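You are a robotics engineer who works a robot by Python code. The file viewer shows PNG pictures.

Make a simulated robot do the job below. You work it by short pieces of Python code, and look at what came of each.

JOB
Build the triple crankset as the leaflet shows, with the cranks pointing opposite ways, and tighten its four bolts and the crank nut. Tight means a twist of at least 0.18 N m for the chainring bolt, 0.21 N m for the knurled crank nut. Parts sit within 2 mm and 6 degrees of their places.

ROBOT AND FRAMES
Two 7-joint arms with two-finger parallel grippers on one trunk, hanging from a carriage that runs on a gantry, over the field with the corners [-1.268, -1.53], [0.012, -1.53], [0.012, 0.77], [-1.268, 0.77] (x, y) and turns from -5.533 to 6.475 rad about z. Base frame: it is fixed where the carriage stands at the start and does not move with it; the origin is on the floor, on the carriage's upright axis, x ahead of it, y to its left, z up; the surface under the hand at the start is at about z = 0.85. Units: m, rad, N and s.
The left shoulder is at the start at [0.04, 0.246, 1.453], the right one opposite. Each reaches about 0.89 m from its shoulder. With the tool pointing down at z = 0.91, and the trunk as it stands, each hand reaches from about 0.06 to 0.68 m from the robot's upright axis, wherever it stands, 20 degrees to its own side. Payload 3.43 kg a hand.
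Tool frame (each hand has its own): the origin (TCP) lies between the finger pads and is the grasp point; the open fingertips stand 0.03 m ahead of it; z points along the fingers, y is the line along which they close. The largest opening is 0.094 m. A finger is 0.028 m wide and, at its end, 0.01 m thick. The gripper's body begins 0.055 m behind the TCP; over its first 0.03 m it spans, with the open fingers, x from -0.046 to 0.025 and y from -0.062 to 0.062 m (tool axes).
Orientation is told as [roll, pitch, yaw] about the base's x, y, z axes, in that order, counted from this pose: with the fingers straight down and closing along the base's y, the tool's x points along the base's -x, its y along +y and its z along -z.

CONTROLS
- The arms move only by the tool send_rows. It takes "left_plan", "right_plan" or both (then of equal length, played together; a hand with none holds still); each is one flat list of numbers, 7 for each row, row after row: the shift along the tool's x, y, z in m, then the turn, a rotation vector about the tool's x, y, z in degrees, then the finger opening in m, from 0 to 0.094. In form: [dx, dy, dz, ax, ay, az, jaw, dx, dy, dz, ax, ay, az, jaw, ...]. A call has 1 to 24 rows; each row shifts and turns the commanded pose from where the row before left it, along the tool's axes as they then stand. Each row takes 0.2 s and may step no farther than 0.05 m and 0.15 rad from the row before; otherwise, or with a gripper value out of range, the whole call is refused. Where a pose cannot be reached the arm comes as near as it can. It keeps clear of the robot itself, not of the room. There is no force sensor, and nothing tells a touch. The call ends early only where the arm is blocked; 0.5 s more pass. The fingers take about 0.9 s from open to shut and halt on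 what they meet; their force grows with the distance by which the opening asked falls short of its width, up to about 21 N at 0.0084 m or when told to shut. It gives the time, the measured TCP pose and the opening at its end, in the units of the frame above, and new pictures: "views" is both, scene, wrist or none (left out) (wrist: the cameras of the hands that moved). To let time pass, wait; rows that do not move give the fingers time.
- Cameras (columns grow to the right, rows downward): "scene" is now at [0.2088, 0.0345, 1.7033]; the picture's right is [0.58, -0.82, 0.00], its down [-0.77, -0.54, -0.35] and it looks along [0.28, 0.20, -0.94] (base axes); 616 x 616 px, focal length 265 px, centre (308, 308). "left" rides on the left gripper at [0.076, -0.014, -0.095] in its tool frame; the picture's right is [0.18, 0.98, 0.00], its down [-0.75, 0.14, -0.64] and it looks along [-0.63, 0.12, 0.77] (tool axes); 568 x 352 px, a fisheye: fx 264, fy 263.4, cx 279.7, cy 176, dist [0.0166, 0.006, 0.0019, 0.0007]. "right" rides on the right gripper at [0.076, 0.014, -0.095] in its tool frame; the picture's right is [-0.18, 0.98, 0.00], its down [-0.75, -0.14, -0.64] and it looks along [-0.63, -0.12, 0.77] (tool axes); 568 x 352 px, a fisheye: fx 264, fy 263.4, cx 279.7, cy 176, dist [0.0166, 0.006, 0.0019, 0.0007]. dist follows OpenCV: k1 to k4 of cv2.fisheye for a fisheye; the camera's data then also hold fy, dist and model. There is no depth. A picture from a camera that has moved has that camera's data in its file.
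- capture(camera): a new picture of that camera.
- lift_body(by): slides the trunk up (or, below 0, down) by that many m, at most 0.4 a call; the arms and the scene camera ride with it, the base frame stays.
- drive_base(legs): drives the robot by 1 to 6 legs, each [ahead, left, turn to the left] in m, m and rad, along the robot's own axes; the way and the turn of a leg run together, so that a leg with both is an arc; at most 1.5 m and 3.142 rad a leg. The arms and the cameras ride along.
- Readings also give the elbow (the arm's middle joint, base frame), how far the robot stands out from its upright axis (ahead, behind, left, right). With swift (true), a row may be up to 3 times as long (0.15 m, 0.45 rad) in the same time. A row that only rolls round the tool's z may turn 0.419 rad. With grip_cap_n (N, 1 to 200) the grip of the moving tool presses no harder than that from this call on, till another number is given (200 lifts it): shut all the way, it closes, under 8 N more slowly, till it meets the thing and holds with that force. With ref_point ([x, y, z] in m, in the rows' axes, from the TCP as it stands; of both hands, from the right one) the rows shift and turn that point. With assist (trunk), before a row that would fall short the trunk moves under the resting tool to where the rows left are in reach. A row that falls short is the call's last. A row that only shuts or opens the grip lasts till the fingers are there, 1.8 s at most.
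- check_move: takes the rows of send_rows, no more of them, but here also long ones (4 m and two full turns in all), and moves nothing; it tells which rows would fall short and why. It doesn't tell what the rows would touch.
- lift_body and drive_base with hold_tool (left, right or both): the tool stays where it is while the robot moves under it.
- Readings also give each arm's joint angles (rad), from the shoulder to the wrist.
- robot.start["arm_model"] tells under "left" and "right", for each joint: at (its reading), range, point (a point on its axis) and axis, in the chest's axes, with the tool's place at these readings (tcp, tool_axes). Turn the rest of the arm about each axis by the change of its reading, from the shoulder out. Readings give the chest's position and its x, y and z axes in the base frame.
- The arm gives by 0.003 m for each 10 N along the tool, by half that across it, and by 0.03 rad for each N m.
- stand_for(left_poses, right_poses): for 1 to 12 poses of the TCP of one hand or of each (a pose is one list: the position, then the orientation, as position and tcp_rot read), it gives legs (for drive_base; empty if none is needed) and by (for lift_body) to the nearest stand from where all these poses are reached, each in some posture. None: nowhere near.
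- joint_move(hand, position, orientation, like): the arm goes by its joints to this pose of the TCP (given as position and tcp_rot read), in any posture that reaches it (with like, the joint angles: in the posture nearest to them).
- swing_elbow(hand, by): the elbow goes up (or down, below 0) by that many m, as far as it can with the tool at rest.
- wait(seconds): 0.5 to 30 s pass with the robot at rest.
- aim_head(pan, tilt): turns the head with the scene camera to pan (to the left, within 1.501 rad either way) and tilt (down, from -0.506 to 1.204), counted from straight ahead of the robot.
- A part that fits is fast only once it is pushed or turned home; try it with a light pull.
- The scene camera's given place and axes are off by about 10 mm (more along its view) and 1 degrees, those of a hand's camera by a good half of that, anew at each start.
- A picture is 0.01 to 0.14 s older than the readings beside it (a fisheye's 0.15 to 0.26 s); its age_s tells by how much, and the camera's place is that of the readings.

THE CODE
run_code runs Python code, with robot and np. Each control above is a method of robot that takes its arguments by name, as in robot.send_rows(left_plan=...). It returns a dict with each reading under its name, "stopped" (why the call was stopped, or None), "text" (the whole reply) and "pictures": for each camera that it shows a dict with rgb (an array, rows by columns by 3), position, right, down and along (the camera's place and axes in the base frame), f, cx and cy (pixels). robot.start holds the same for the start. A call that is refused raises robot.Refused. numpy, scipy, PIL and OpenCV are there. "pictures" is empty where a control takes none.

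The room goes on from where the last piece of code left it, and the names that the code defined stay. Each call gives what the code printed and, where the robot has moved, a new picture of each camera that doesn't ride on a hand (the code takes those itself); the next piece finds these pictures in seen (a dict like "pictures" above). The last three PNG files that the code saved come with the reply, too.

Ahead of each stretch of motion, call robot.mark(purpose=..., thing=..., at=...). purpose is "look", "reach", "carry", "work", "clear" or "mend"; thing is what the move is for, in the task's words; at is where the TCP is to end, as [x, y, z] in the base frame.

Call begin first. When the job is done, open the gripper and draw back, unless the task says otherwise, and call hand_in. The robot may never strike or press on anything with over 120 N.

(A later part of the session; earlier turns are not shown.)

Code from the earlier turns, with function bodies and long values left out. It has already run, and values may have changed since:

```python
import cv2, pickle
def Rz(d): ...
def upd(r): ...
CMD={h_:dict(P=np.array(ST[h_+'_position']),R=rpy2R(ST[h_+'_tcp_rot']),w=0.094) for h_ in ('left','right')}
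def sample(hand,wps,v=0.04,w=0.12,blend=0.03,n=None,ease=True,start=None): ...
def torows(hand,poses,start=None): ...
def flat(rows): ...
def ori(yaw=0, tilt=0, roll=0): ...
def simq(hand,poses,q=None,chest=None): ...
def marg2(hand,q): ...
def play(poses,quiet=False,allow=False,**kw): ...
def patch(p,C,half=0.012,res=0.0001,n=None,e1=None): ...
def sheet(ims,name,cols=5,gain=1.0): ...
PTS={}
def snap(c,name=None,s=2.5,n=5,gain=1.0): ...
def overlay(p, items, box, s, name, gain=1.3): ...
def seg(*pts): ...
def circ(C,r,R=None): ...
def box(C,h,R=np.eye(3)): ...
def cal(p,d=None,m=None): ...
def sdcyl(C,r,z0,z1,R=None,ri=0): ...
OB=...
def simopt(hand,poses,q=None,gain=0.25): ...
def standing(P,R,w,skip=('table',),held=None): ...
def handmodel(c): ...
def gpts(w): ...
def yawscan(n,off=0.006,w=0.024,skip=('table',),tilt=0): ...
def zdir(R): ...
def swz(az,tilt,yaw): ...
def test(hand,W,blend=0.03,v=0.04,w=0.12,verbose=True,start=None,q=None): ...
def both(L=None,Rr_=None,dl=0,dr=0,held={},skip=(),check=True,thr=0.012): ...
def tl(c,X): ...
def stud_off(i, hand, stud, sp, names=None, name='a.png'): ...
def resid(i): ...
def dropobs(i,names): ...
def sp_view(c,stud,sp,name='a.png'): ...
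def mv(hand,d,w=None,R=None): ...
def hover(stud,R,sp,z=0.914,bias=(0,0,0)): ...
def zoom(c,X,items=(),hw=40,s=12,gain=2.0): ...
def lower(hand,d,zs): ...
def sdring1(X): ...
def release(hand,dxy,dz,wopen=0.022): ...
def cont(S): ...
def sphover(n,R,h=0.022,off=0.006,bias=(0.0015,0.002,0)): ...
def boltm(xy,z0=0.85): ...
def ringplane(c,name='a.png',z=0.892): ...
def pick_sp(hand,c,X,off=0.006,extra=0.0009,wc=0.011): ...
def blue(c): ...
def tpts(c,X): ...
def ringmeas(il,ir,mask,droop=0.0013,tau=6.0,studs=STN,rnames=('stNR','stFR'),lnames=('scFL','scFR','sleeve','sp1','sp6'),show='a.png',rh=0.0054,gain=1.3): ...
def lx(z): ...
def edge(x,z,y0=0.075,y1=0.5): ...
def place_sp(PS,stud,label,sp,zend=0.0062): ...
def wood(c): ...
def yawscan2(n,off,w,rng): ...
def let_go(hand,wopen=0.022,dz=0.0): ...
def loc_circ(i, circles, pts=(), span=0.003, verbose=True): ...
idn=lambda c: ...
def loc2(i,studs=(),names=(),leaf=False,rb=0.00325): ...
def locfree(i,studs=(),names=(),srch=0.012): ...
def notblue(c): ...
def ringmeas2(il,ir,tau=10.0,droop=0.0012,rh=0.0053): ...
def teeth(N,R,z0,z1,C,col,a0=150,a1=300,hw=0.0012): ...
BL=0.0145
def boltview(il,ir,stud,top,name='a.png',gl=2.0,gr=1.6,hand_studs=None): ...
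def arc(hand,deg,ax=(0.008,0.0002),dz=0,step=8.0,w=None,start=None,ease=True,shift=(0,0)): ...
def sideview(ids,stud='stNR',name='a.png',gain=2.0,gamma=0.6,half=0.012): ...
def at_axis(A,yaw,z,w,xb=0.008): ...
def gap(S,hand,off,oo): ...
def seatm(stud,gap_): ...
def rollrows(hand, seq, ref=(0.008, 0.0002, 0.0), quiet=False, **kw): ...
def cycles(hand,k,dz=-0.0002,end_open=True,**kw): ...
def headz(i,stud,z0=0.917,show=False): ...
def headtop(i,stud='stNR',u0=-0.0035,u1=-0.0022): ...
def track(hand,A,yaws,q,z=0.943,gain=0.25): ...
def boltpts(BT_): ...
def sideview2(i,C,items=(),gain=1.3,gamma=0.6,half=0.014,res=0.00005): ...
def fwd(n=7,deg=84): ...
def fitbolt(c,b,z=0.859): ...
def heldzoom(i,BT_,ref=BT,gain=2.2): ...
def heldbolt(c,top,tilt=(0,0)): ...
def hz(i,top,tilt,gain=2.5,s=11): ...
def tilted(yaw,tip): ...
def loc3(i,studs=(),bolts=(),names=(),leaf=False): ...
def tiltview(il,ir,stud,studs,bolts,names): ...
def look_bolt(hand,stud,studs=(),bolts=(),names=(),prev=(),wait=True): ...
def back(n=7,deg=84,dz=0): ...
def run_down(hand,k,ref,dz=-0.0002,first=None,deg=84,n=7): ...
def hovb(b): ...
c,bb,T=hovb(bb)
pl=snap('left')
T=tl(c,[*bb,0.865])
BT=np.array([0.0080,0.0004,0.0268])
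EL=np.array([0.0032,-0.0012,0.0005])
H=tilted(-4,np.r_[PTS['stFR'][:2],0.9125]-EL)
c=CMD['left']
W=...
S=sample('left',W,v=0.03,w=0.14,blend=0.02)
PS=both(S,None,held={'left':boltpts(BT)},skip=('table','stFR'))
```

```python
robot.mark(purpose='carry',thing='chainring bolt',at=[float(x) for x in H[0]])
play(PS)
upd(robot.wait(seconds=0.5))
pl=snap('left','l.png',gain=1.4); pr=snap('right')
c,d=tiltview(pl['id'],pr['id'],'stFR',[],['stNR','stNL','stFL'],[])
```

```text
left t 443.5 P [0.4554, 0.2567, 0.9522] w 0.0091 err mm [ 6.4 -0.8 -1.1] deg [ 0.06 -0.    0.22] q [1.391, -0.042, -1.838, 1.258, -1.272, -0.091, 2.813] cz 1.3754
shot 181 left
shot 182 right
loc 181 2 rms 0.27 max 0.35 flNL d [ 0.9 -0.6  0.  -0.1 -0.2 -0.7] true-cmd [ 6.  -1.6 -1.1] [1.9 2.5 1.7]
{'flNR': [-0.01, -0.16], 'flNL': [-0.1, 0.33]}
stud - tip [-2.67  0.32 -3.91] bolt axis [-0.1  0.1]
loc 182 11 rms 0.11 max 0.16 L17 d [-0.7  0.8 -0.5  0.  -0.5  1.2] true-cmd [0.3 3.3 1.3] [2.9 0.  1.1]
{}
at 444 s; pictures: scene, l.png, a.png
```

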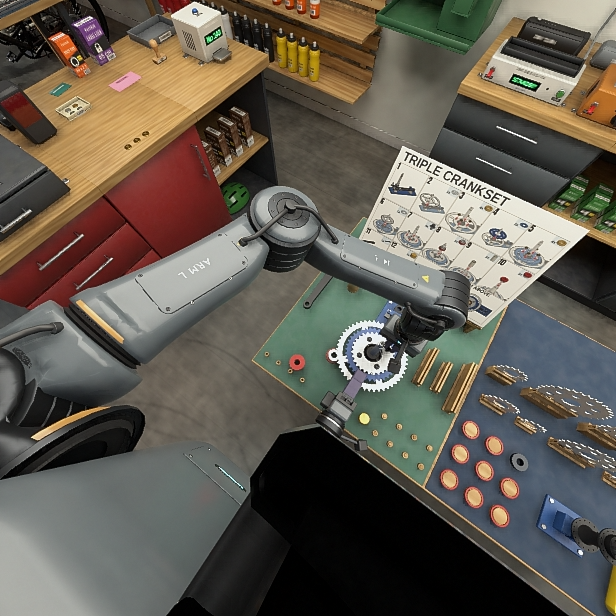

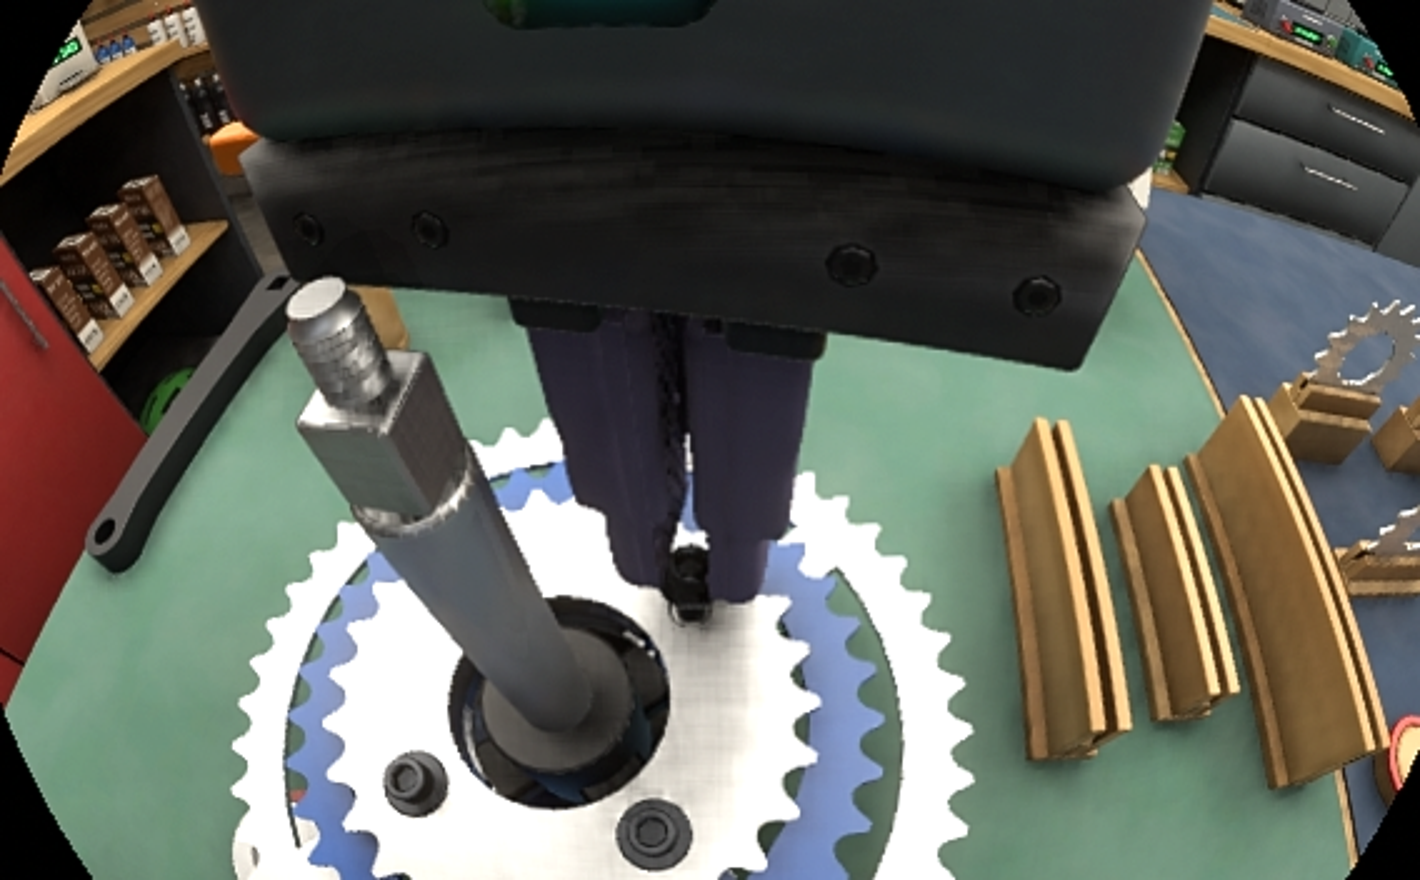

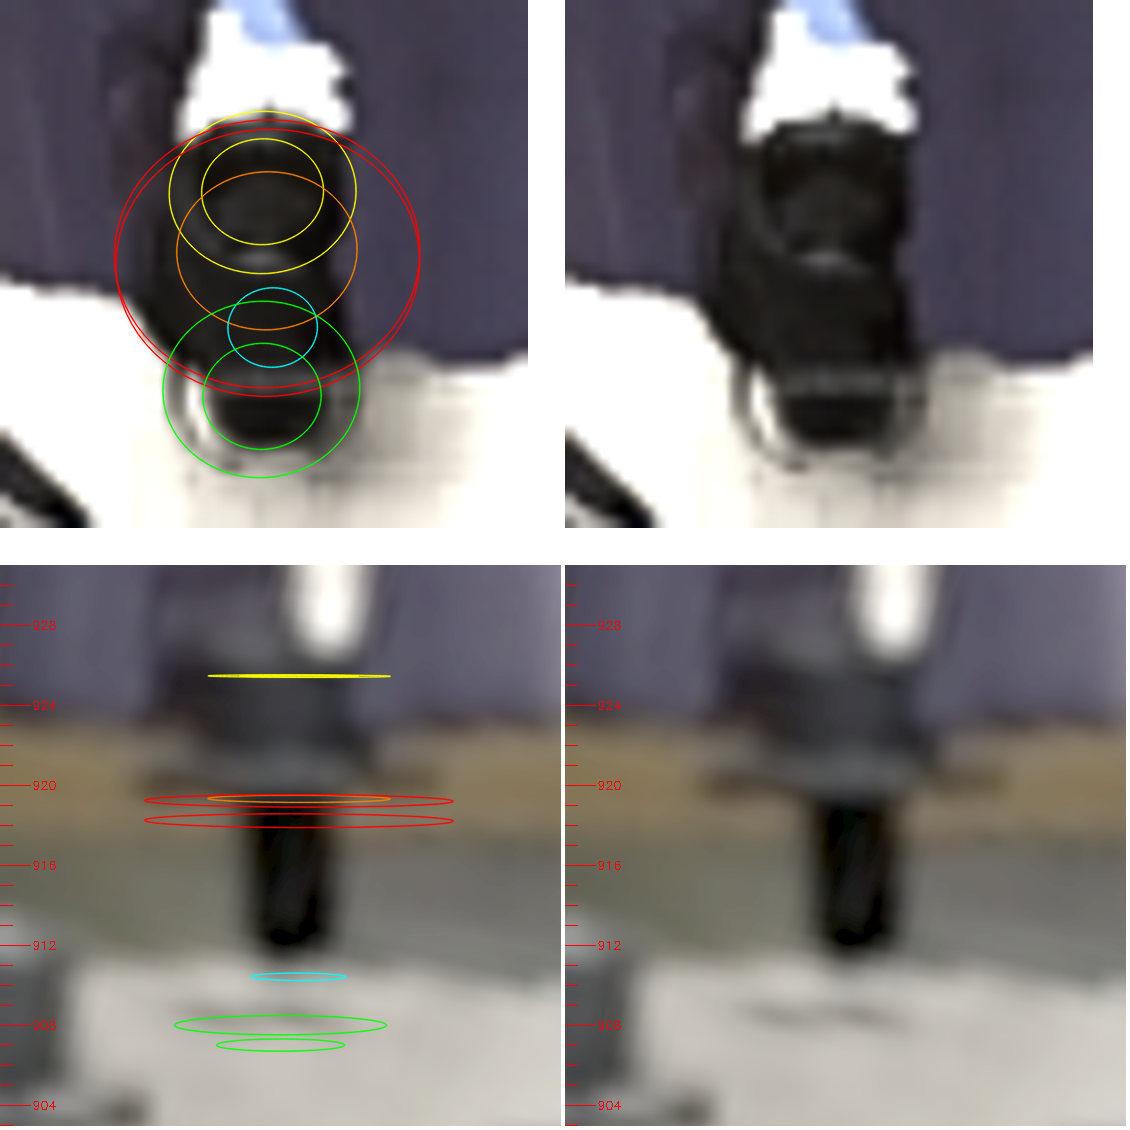

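```python
BT=np.array([0.0085,0.0004,0.0259]); TIPt=BT+[0,0,BL]
play({'left':lower('left',(-0.0012,0.0001),(-0.002,-0.003))})
upd(robot.wait(seconds=0.5))
pl=snap('left'); pr=snap('right')
c,d=tiltview(pl['id'],pr['id'],'stFR',[],['stNR','stNL'],[])
```

```text
left t 444.7 P [0.4523, 0.2575, 0.9504] w 0.0091 err mm [ 4.5 -0.1  0.1] deg [0.13 0.22 0.16] q [1.386, -0.042, -1.84, 1.264, -1.271, -0.096, 2.815] cz 1.3754
shot 183 left
shot 184 right
loc 183 2 rms 0.35 max 0.48 flNL d [ 1.1 -1.2 -0.4 -0.3 -0.4 -0.6] true-cmd [ 4.9 -1.9  0.1] [2.  3.1 1.7]
{'flNR': [0.01, -0.14], 'flNL': [-0.27, 0.4]}
stud - tip [ 0.1   0.5  -3.03] bolt axis [-0.2  0.1]
loc 184 11 rms 0.12 max 0.16 L17 d [-0.7  0.8 -0.5  0.  -0.5  1.2] true-cmd [0.3 3.3 1.3] [2.9 0.1 1.1]
{}
at 445 s; pictures: scene, a.png
```

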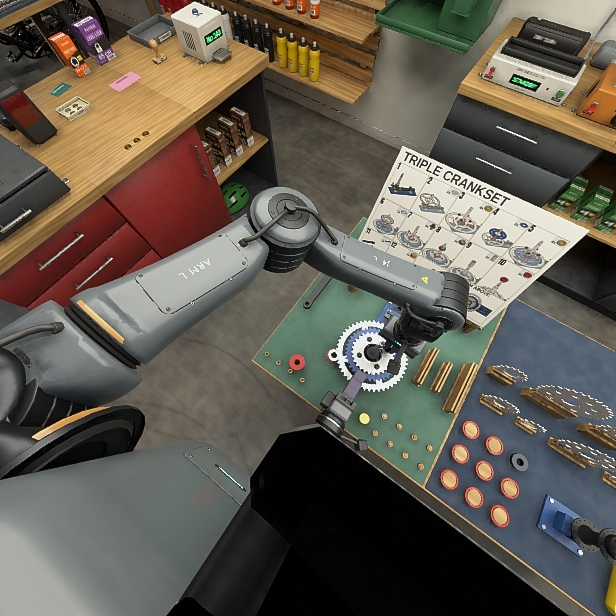

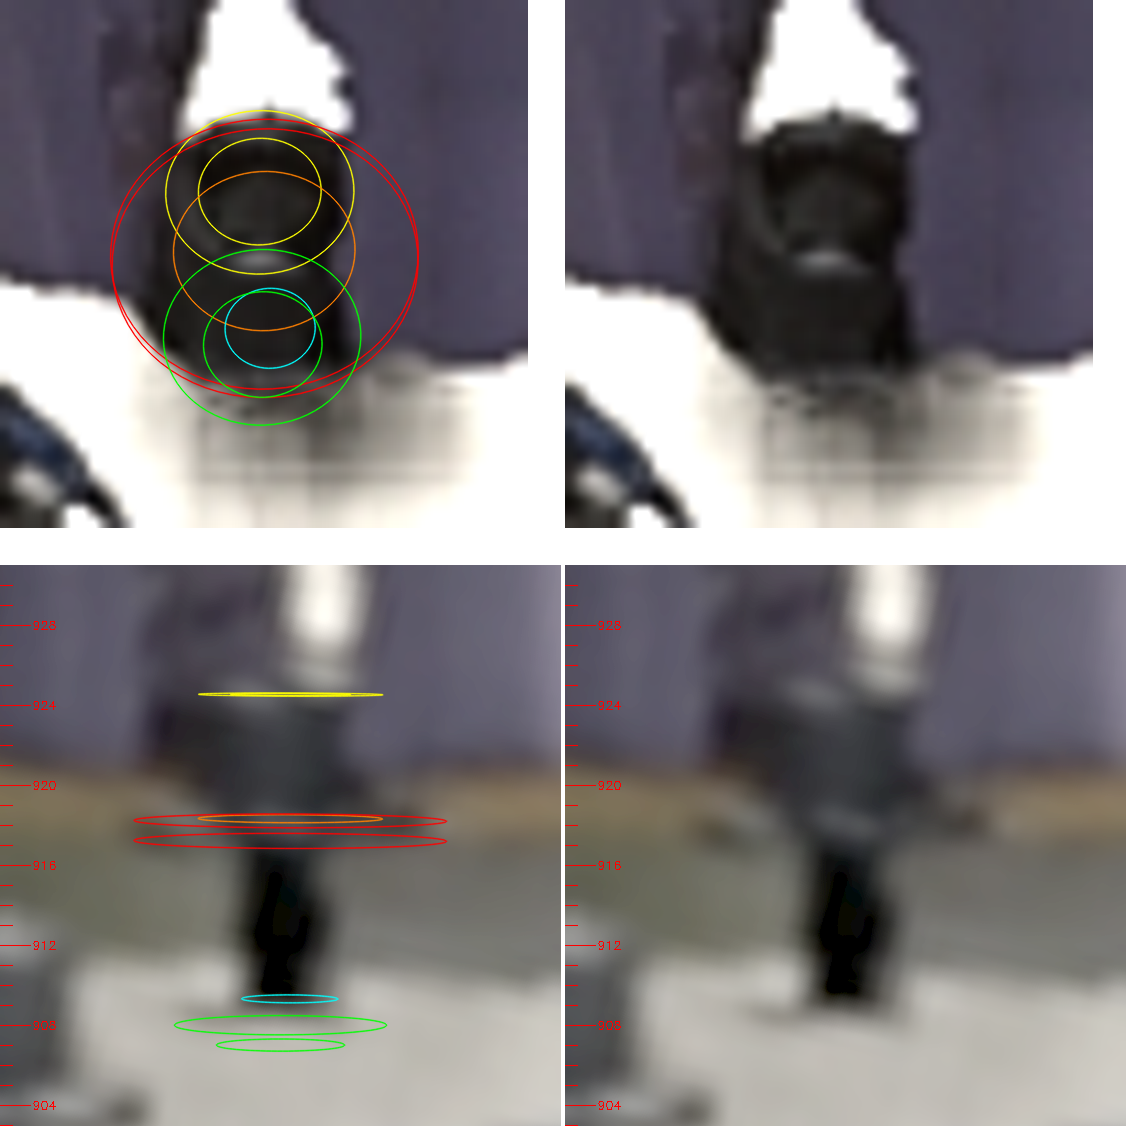

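```python
play({'left':lower('left',(0.0002,0.0004),(-0.0025,-0.005,-0.0066))})
upd(robot.wait(seconds=0.5))
pl=snap('left'); pr=snap('right')
c,d=tiltview(pl['id'],pr['id'],'stFR',[],['stNR','stNL'],[])
c_=CMD['left']; S2=arc('left',-84,ax=BT[:2],step=12,ease=False); E_=c['P']-c_['P']
print([round(standing(s[0]+E_-[0,0,0.003],s[1],0.016,skip=('table','ring3','stFR','ring2','hub'))[0]*1000,1) for s in [(c_['P'],c_['R'])]+S2])
print(robot.check_move(left_plan=flat(torows('left',S2)))['text'])
```

```text
left t 446.1 P [0.452, 0.2575, 0.9449] w 0.0091 err mm [ 4.  -0.5  1.2] deg [0.24 0.21 0.16] q [1.377, -0.045, -1.845, 1.253, -1.264, -0.101, 2.808] cz 1.3754
shot 185 left
shot 186 right
loc 185 2 rms 0.35 max 0.44 flNL d [ 0.4 -1.  -0.4 -0.2 -0.2 -0.7] true-cmd [ 4.6 -1.8  0.9] [3.6 2.3 2.4]
{'flNR': [0.03, -0.22], 'flNL': [-0.23, 0.38]}
stud - tip [ 0.18 -0.07  2.8 ] bolt axis [-0.1  0.2]
loc 186 10 rms 0.12 max 0.16 L46 d [-0.7  0.8 -0.5  0.1 -0.4  1.2] true-cmd [0.5 3.4 1.3] [ 2.9 -0.   1.1]
{}
[np.float64(5.5), np.float64(9.2), np.float64(11.9), np.float64(12.9), np.float64(12.8), np.float64(11.5), np.float64(8.6), np.float64(4.9)]
every row is in reach
at 447 s; pictures: scene, a.png
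```

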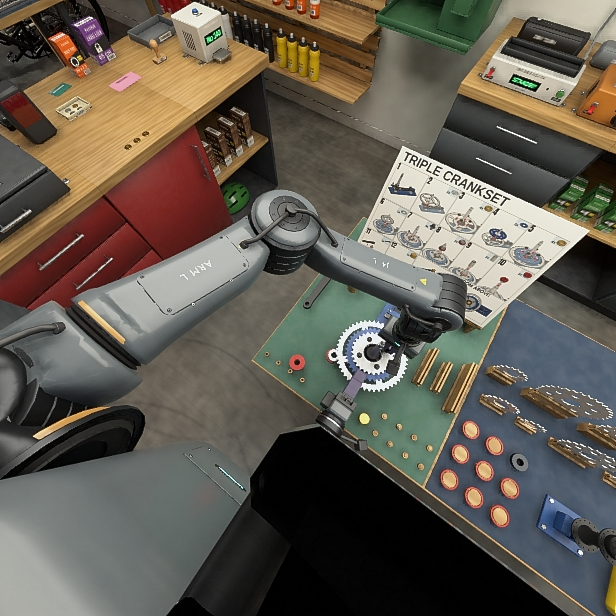

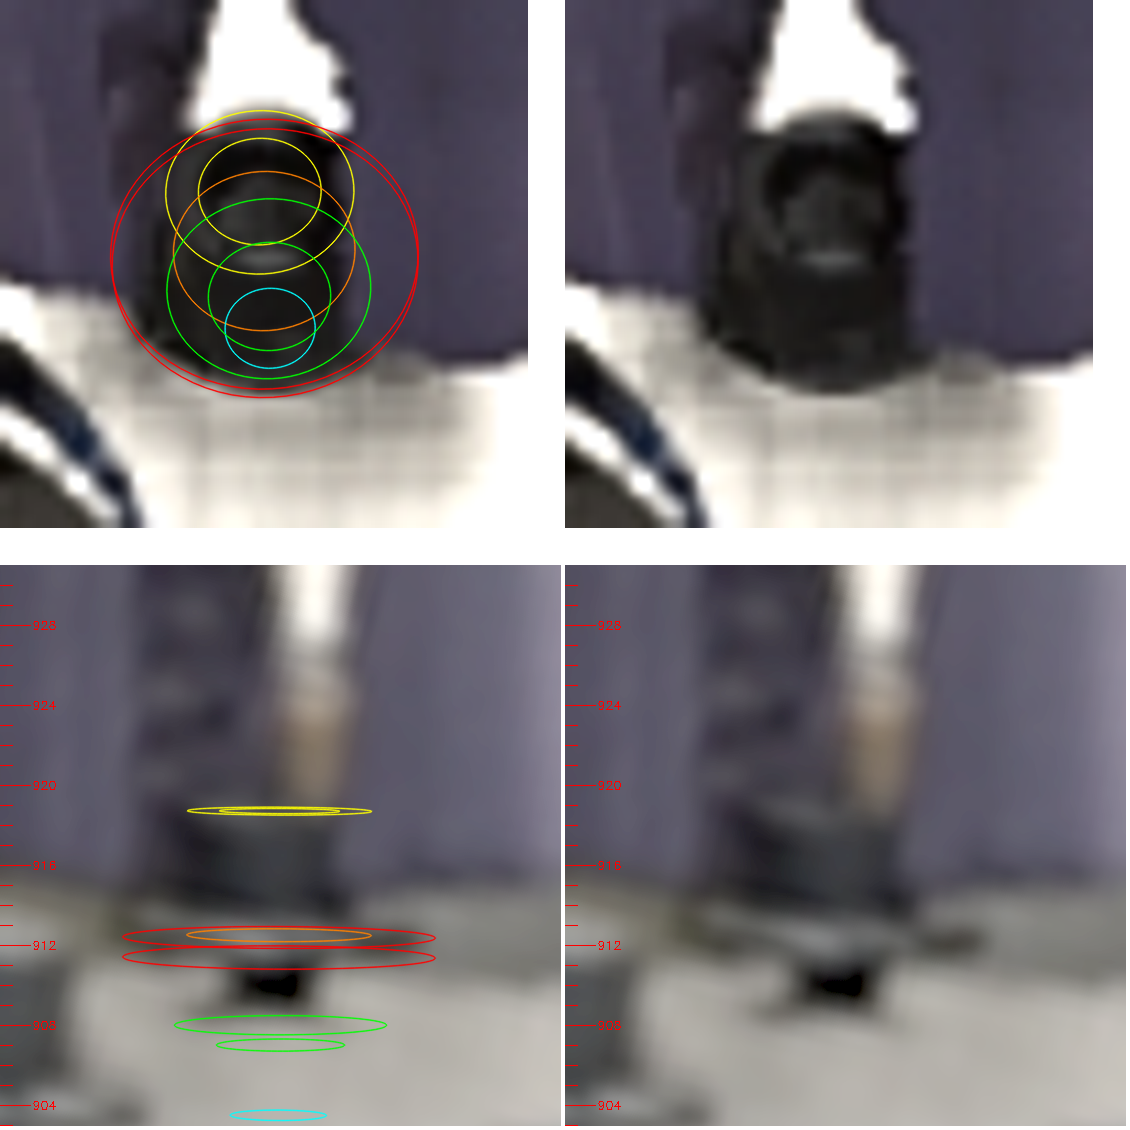

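```python
REF=(0.0085,0.0003,0.0)
robot.mark(purpose='work',thing='chainring bolt',at=[0.4445,0.249,0.942])
rollrows('left',[(12,0)]*7,REF)
run_down('left',1,REF,dz=0.0002)
run_down('left',2,REF,dz=-0.0002)
rollrows('left',back(7,84,-0.0003),REF)
i=look_bolt('left','stFR',[],['stNR','stNL'],[],prev=[185])
pr=snap('right'); c2=loc3(pr['id'],[],[],[],True); sheet([sideview2(k,np.r_[PTS['stFR'][:2],0.917]) for k in (186,pr['id'])],'a.png',2)
```

```text
left t 448.4 P [0.4435, 0.2495, 0.9445] w 0.0091 err mm [ 4.  -0.9  0.8] deg [ 0.18 -0.17  0.11] q [1.546, -0.126, -2.105, 1.333, -1.049, 0.094, 1.524] cz 1.3752
left t 453.2 P [0.4433, 0.2511, 0.9433] w 0.0083 err mm [ 3.8  0.7 -0.6] deg [ 0.12 -0.17  0.11] q [1.539, -0.119, -2.098, 1.335, -1.056, 0.082, 1.518] cz 1.3737
left t 458.3 P [0.4447, 0.2513, 0.9432] w 0.0089 err mm [ 5.2  0.9 -0.5] deg [ 0.4   0.13 -0.06] q [1.555, -0.133, -2.122, 1.332, -1.037, 0.11, 1.529] cz 1.3726
left t 463.0 P [0.4445, 0.2516, 0.9432] w 0.0088 err mm [ 5.   1.2 -0.3] deg [ 0.42 -0.44 -0.01] q [1.541, -0.124, -2.1, 1.333, -1.056, 0.082, 1.52] cz 1.3731
left t 465.5 P [0.4516, 0.2575, 0.9416] w 0.0159 err mm [ 3.6 -0.5 -1.6] deg [0.   0.06 0.5 ] q [1.367, -0.04, -1.84, 1.251, -1.262, -0.112, 2.806] cz 1.3737
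shot 187 left
loc 187 2 rms 0.28 max 0.35 flNL d [ 0.7  0.1 -0.2  0.  -0.2 -1. ] true-cmd [ 4.1 -1.5 -1.4] [-0.9  1.   3.3]
{'flNR': [0.07, -0.17], 'flNL': [-0.16, 0.31]}
stud in tool [ 7.9  0.2 34.8]
shot 188 right
loc 188 11 rms 0.10 max 0.18 L9 d [-0.5  0.7 -0.2 -0.2 -0.9  0.9] true-cmd [0.2 3.5 1.3] [2.7 0.1 0.3]
{}
at 466 s; pictures: scene, b.png, a.png
```

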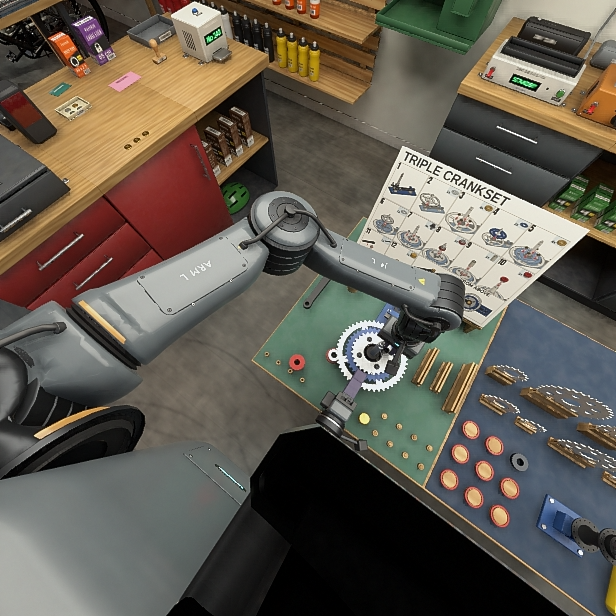

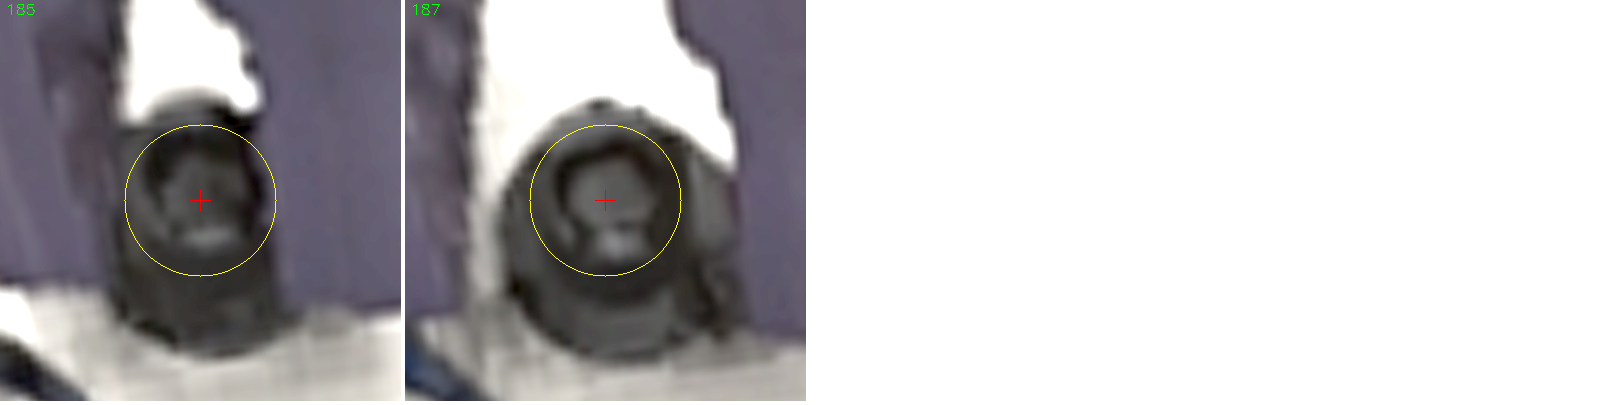

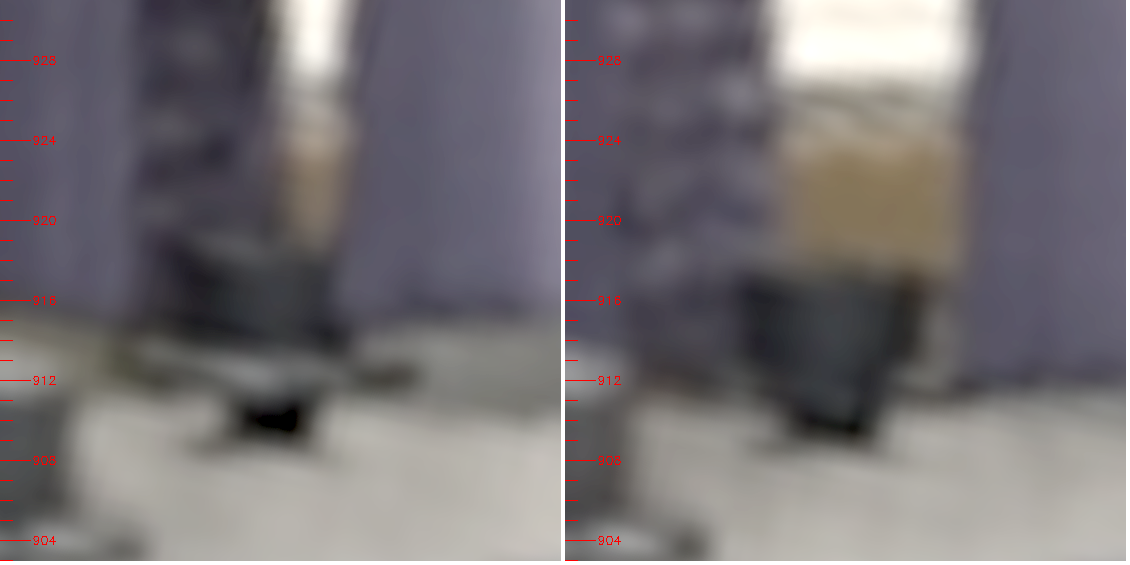

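```python
run_down('left',9,REF,dz=-0.0002,first=(0,0,0.0008))
upd(robot.wait(seconds=0.5))
pl=snap('left','l.png',gain=1.4); c=loc3(pl['id'],[],['stFL','stNL','stNR'],[])
pr=snap('right'); c2=loc3(pr['id'],[],[],[],True); sheet([sideview2(pr['id'],np.r_[PTS[s][:2],0.914]) for s in ('stFR','stNR','stFL','stNL')],'a.png',2)
```

```text
left t 468.6 P [0.4448, 0.2505, 0.9424] w 0.0083 err mm [ 5.3  0.1 -1.6] deg [ 0.12 -0.28 -0.06] q [1.541, -0.119, -2.093, 1.339, -1.058, 0.082, 1.518] cz 1.371
left t 473.5 P [0.4449, 0.2503, 0.9423] w 0.0091 err mm [ 5.4 -0.1 -1.5] deg [ 0.34  0.07 -0.01] q [1.546, -0.124, -2.098, 1.332, -1.058, 0.096, 1.518] cz 1.3725
left t 478.4 P [0.4438, 0.2493, 0.9423] w 0.0084 err mm [ 4.3 -1.1 -1.3] deg [ 0.29 -0.05  0.22] q [1.548, -0.133, -2.117, 1.328, -1.04, 0.101, 1.531] cz 1.3745
left t 483.3 P [0.4449, 0.249, 0.9429] w 0.0086 err mm [ 5.4 -1.4 -0.5] deg [0.17 0.06 0.11] q [1.538, -0.117, -2.084, 1.332, -1.068, 0.084, 1.511] cz 1.3717
left t 488.2 P [0.4445, 0.2497, 0.9424] w 0.0089 err mm [ 5.  -0.7 -0.8] deg [ 0.52 -0.04 -0.06] q [1.532, -0.12, -2.087, 1.326, -1.068, 0.08, 1.508] cz 1.3738
left t 492.8 P [0.4445, 0.2494, 0.942] w 0.0086 err mm [ 5. -1. -1.] deg [ 0.29 -0.22 -0.12] q [1.517, -0.115, -2.075, 1.319, -1.077, 0.061, 1.497] cz 1.3758
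left t 497.6 P [0.4447, 0.2487, 0.9439] w 0.008 err mm [ 5.2 -1.7  1.1] deg [ 0.57  0.02 -0.18] q [1.531, -0.124, -2.084, 1.319, -1.077, 0.082, 1.506] cz 1.3733
left t 502.4 P [0.4445, 0.2498, 0.9418] w 0.0092 err mm [ 5.  -0.6 -0.8] deg [-0.17 -0.12  0.11] q [1.538, -0.115, -2.086, 1.335, -1.063, 0.082, 1.513] cz 1.3709
left t 507.4 P [0.4451, 0.2499, 0.9429] w 0.0086 err mm [ 5.6 -0.5  0.5] deg [ 0.24 -0.34  0.11] q [1.511, -0.113, -2.072, 1.318, -1.079, 0.058, 1.496] cz 1.3764
shot 189 left
loc 189 3 rms 0.21 max 0.33 flNL d [ 0.1 -0.7 -1.4 -0.4 -0.3 -0.1] true-cmd [ 4.7 -0.8 -1.2] [ 3.5 -5.5  1.9]
{'flNR': [-0.04, -0.1], 'flNL': [0.25, 0.21], 'flFL': [-0.12, -0.03]}
shot 190 right
loc 190 10 rms 0.11 max 0.15 L17 d [-0.7  0.9 -0.1 -0.4 -1.3  1.4] true-cmd [0.7 3.9 1.5] [3.1 0.1 0.3]
{}
at 508 s; pictures: scene, l.png, a.png
```

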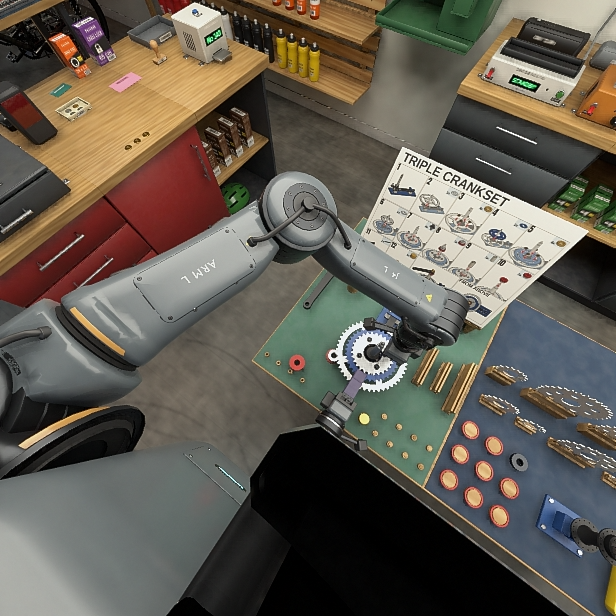

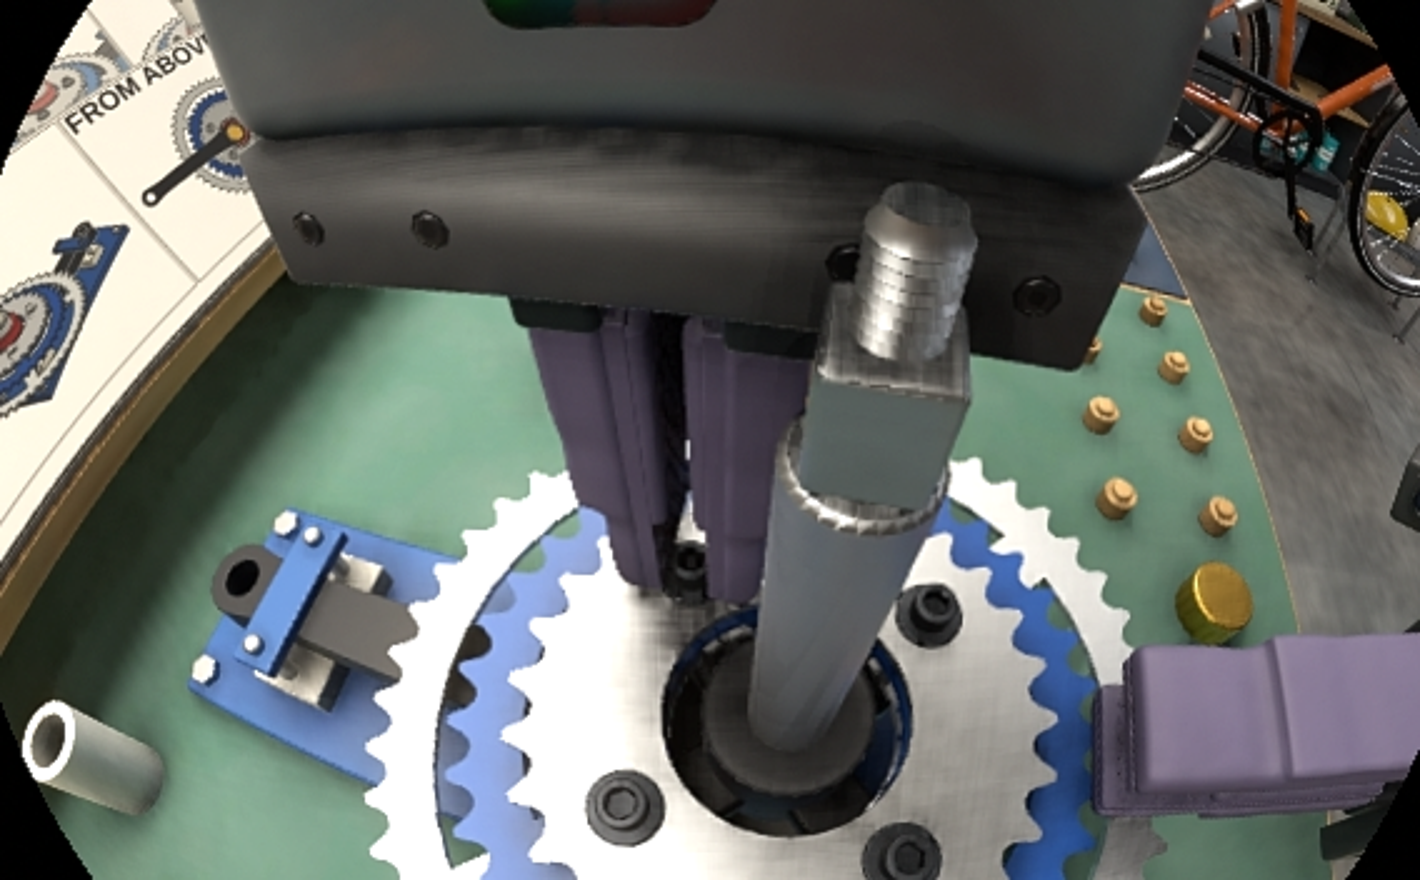

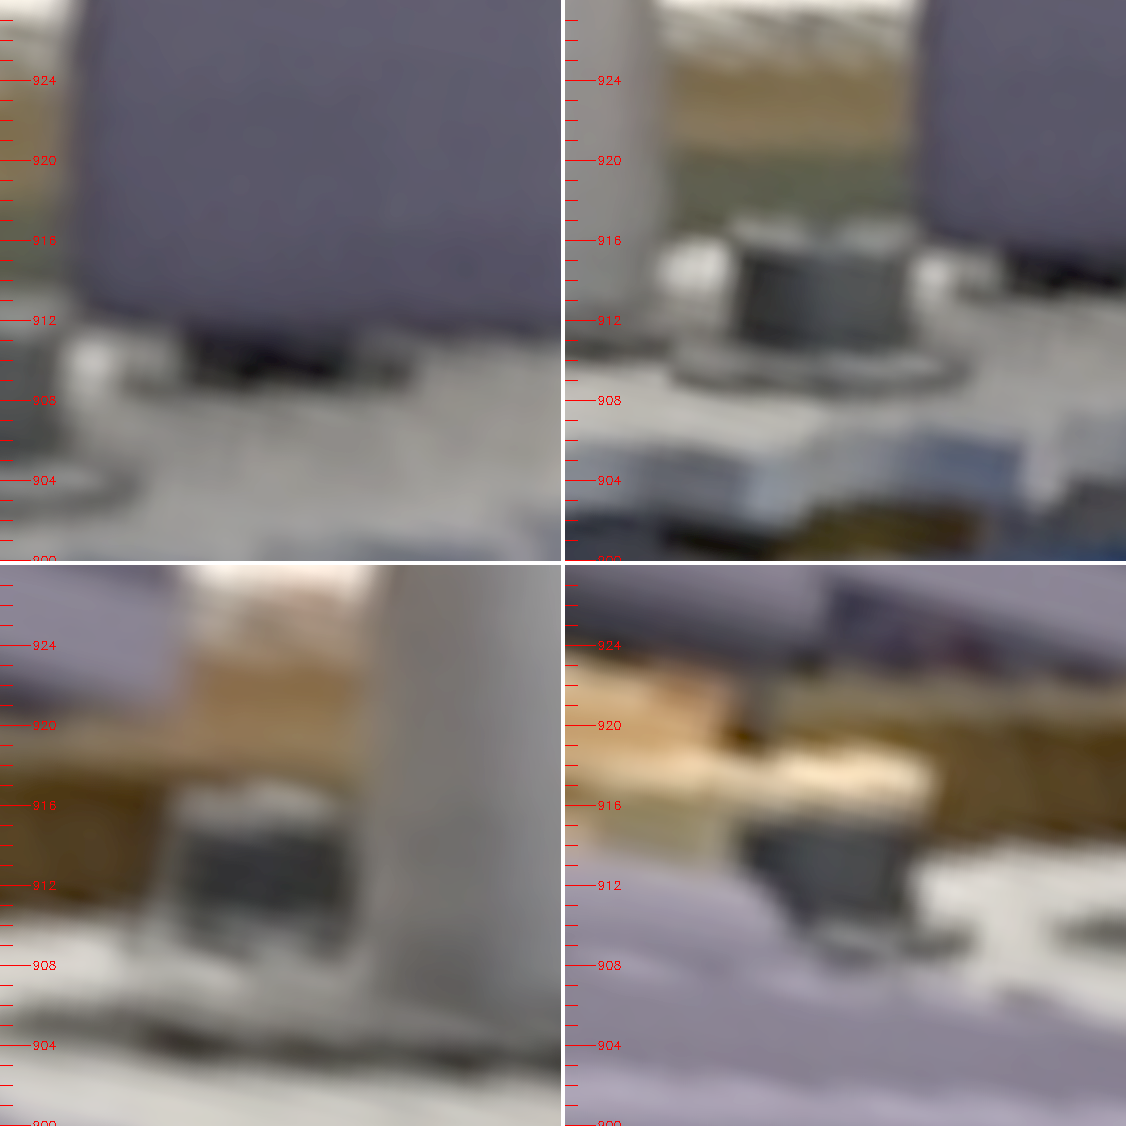

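```python
DONEB=['stNR','stNL','stFL','stFR']
def keyw(Hc,yaw=0,tip=None):
    Hc=np.array(Hc); tip=np.array([0.582,0.4395,Hc[2]-0.109]) if tip is None else np.array(tip); s=(Hc-tip)/np.linalg.norm(Hc-tip); y=Rz(yaw)@[0,1,0]; x=np.cross(y,s); x/=np.linalg.norm(x); Rk=np.c_[x,np.cross(s,x),s]
    return [(q,(0,255,255)) for q in box(Hc,np.array([.0075,.04,.0085]),Rk)]+[(seg(Hc,tip),(255,0,0)),(circ([0.582,0.4395,0.905],0.003),(255,255,0))]
Hc=[0.582,0.4395,0.9665]
ims=[overlay(cal(i),keyw(Hc),(950,100,1420,740),4,None,1.2) for i in (178,180)]
sheet(ims,'a.png',2)
ims=[]
for s,ids in (('stNR',(181,183,187,171)),('stNL',(173,176,189,181)),('stFL',(189,))):
    for i in ids:
        im=patch(cal(i),np.r_[PTS[s][:2],0.9145],0.0075,0.00005); im=(255*np.clip(im/255.*2.0,0,1)**0.8).astype(np.uint8); cv2.putText(im,'%s %d'%(s,i),(5,14),0,0.5,(0,255,0),1); ims.append(im)
sheet(ims,'b.png',4)
```

```text
at 508 s; pictures: a.png, b.png
```

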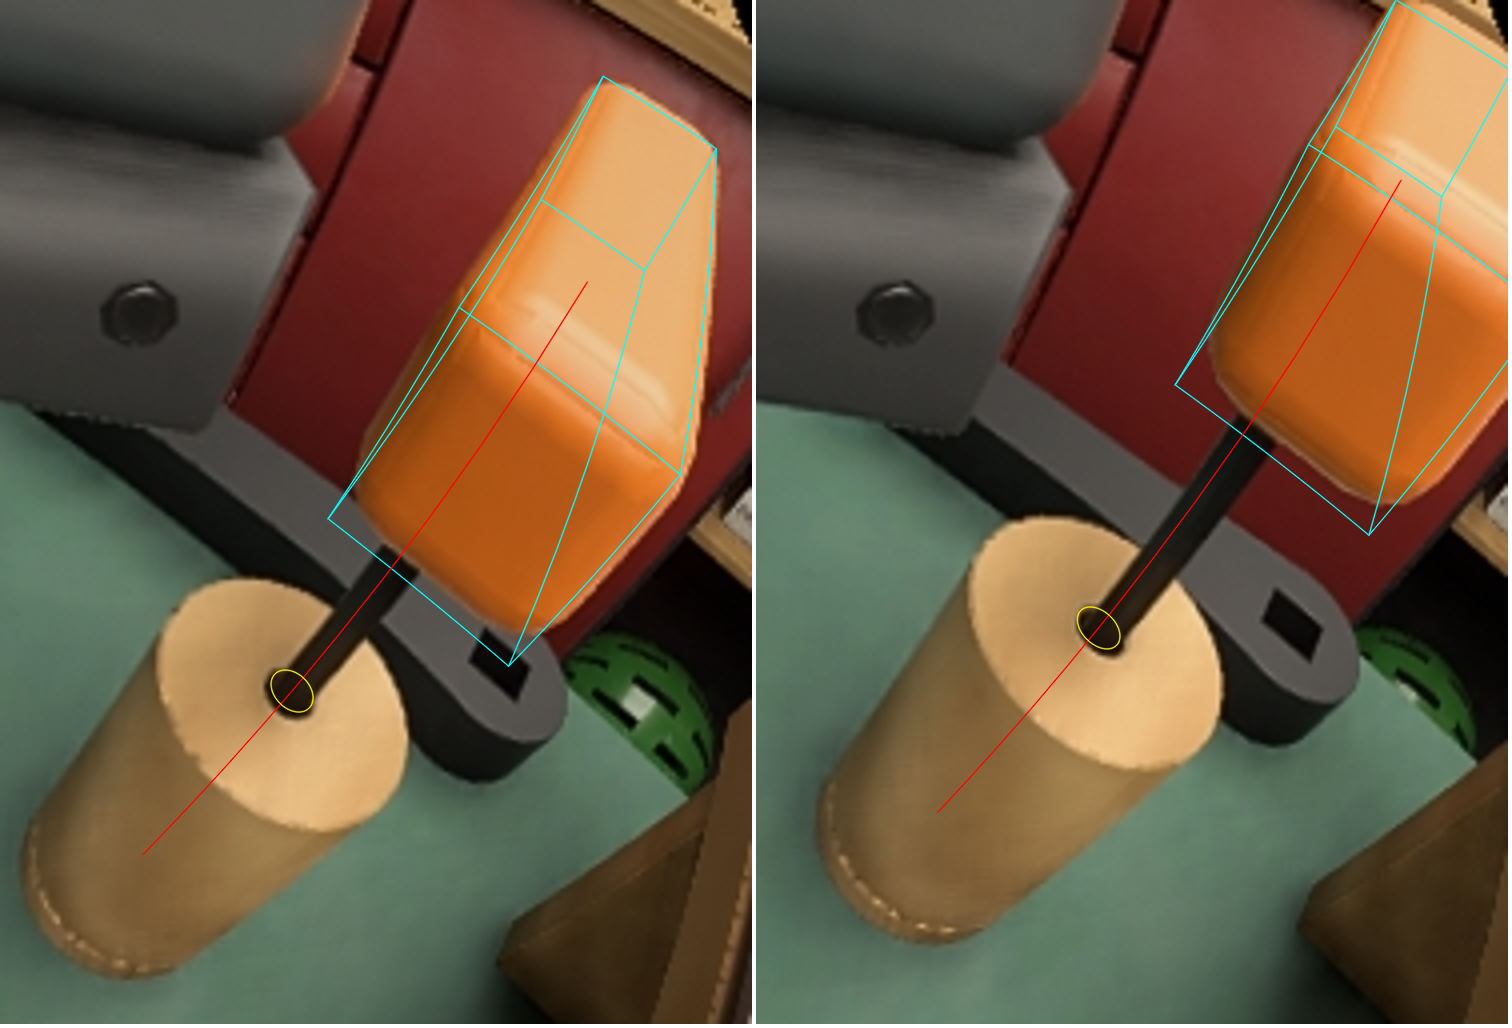

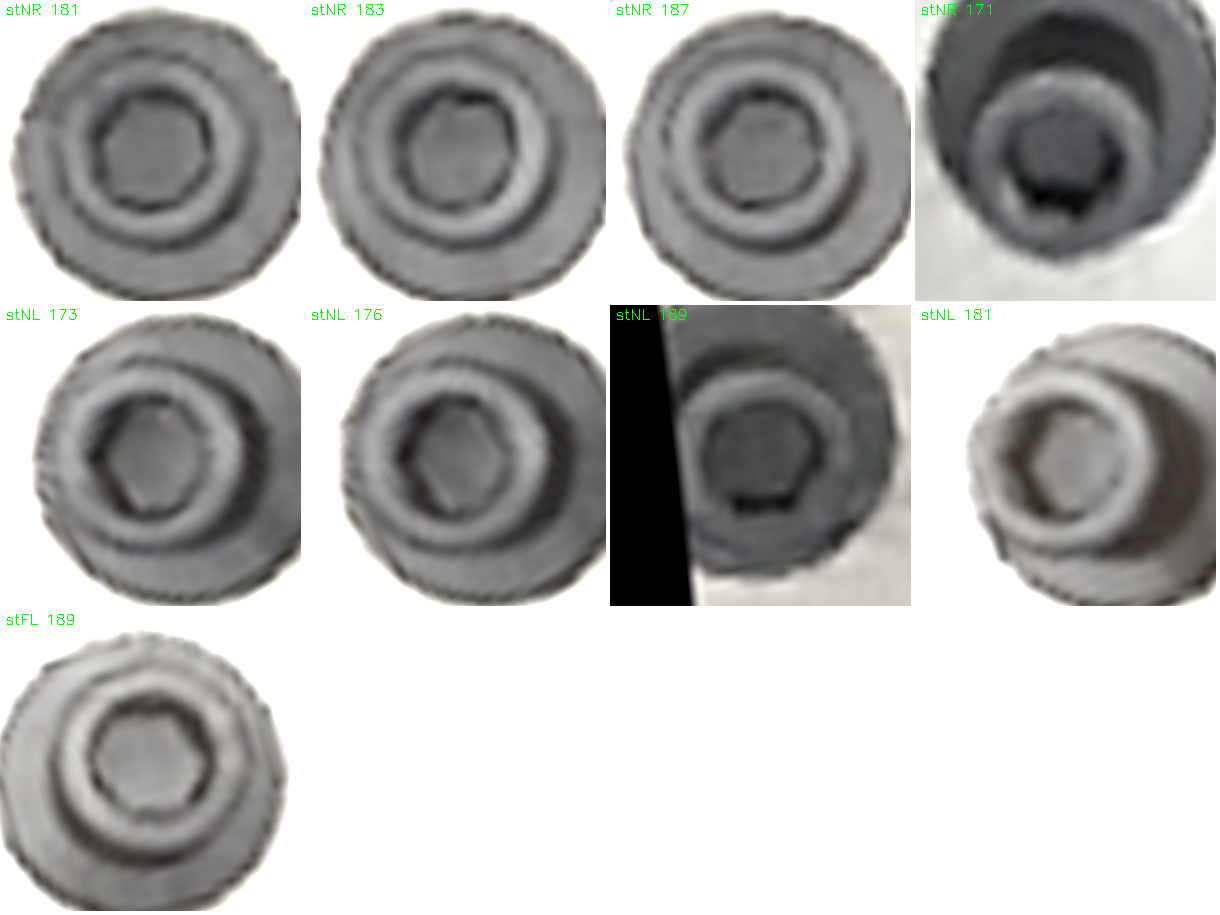

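```python
KTILT=10; ZH=0.018
def keypose(yaw,tip,w=0.0):
    R=ori(yaw,KTILT); return (np.array(tip)+[0,0,0.109]-R@[0,0,ZH],R,w)
c=CMD['left']; EL=np.array([0.0038,-0.001,0.001])
G_=keypose(-90,np.array([0.582,0.4395,0.8575])-EL,0.03)
S=[(c['P'],c['R'],0.016),(c['P']+[0,0,0.009],c['R'],0.016)]
W=[(c['P']+[0.004,-0.004,0.025],None,0.018),((0.492,0.255,1.0),ori(-89,2),0.025),((0.555,0.38,1.045),ori(-90,7),0.03),(G_[0]+[0,0,0.05],G_[1],0.03),G_]
S+=sample('left',W,v=0.035,w=0.12,start=cont(S))
PS=both(S,None,skip=('ring3','stFR','ring2'))
Q=simopt('left',S); print(np.round(Q[-1],2),round(min(marg2('left',q).min() for q in Q),2))
for s,ys in (('stFL',(-10,-60,-112)),('stNR',(-10,-60,-112)),('stFR',(-75,-140,-200)),('stNL',(-75,-140,-200)),('stNR',(-160,-220,-290)),('stFL',(-160,-220,-290))):
    q=Q[-1]; o=[]
    for y in ys:
        K_=keypose(y,np.r_[PTS[s][:2],0.912]); S2=sample('left',[K_],start=cont([K_ if False else (G_[0],G_[1],0)]) if y==ys[0] else cont([Kp])); q=simopt('left',S2,q)[-1]; Kp=K_
        o.append((y,np.round(q[[1,4,5,6]],2).tolist(),round(float(marg2('left',q).min()),2),round(standing(K_[0],K_[1],0.015)[0]*1000,1)))
    print(s,o)
```

```text
left 13 rows; near: {'spindle': (0.005, 'rail', 1), 'hub': (0.0042, 'tip', 1), 'thread': (0.0043, 'housing', 1), 'square': (0.0033, 'rail', 2), 'key': (0.003, 'tip', 12)}
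every row is in reach
[ 1.56  0.37 -2.    1.24 -1.01  0.24  0.92] 0.11
stFL [(-10, [0.14, -1.1, -0.08, 3.03], 0.32, np.float64(8.2)), (-60, [0.25, -1.02, -0.02, 2.06], 0.43, np.float64(11.3)), (-112, [0.23, -1.0, 0.19, 1.09], 0.41, np.float64(12.7))]
stNR [(-10, [-0.02, -1.15, -0.1, 3.22], 0.16, np.float64(8.5)), (-60, [0.11, -1.07, -0.08, 2.24], 0.29, np.float64(10.8)), (-112, [0.12, -1.03, 0.11, 1.26], 0.3, np.float64(15.6))]
stFR [(-75, [0.11, -1.02, 0.05, 1.82], 0.29, np.float64(13.8)), (-140, [0.04, -1.09, 0.3, 0.6], 0.22, np.float64(11.8)), (-200, [-0.13, -1.21, 0.42, -0.48], 0.05, np.float64(12.3))]
stNL [(-75, [0.28, -1.01, -0.06, 1.91], 0.45, np.float64(11.2)), (-140, [0.21, -1.02, 0.21, 0.72], 0.39, np.float64(11.7)), (-200, [0.05, -1.13, 0.32, -0.3], 0.23, np.float64(15.0))]
stNR [(-160, [0.02, -1.06, 0.3, 0.41], 0.2, np.float64(15.1)), (-220, [-0.13, -1.21, 0.35, -0.63], 0.05, np.float64(11.9)), (-290, [-0.17, -1.29, 0.14, -1.74], 0.01, np.float64(12.4))]
stFL [(-160, [0.11, -1.05, 0.37, 0.24], 0.29, np.float64(12.3)), (-220, [-0.03, -1.17, 0.39, -0.79], 0.15, np.float64(11.9)), (-290, [-0.04, -1.22, 0.16, -1.88], 0.14, np.float64(15.1))]
at 508 s; pictures: scene
```

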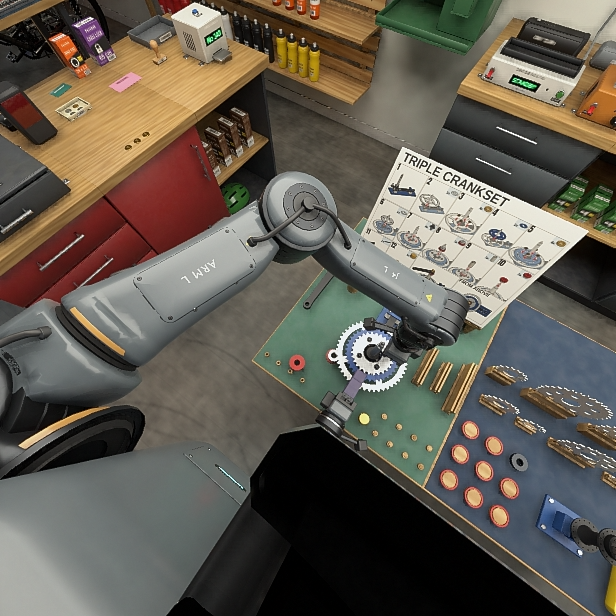

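```python
OB['bFR']=sdcyl(PTS['stFR'],0.0047,0.908,0.916)
robot.mark(purpose='reach',thing='hex key',at=[float(x) for x in G_[0]])
play(PS)
upd(robot.wait(seconds=0.5))
pl=snap('left','l.png',gain=1.2); c=loc3(pl['id'],[],[],['sleeve','scFL','scFR'],True)
overlay(c,keyw(Hc),(450,350,950,880),5,'a.png',1.2)
print(np.round(tl(c,Hc)*1000,1))
```

```text
left t 511.2 P [0.5803, 0.4409, 0.9841] w 0.0296 err mm [ 2.1 -2.7  0.9] deg [0.32 0.17 0.07] q [1.628, 0.323, -2.135, 1.244, -0.922, 0.316, 1.0] cz 1.3721
shot 191 left
fail sleeve 191
fail scFL 191
fail scFR 191
loc 191 4 rms 0.28 max 0.42 L49 d [-0.8 -0.7 -0.9  0.2  0.1 -0.5] true-cmd [ 1.  -3.7  0.6] [4.5 2.9 3.2]
{}
[ 2.5  2.9 17.2]
at 512 s; pictures: scene, l.png, a.png
```

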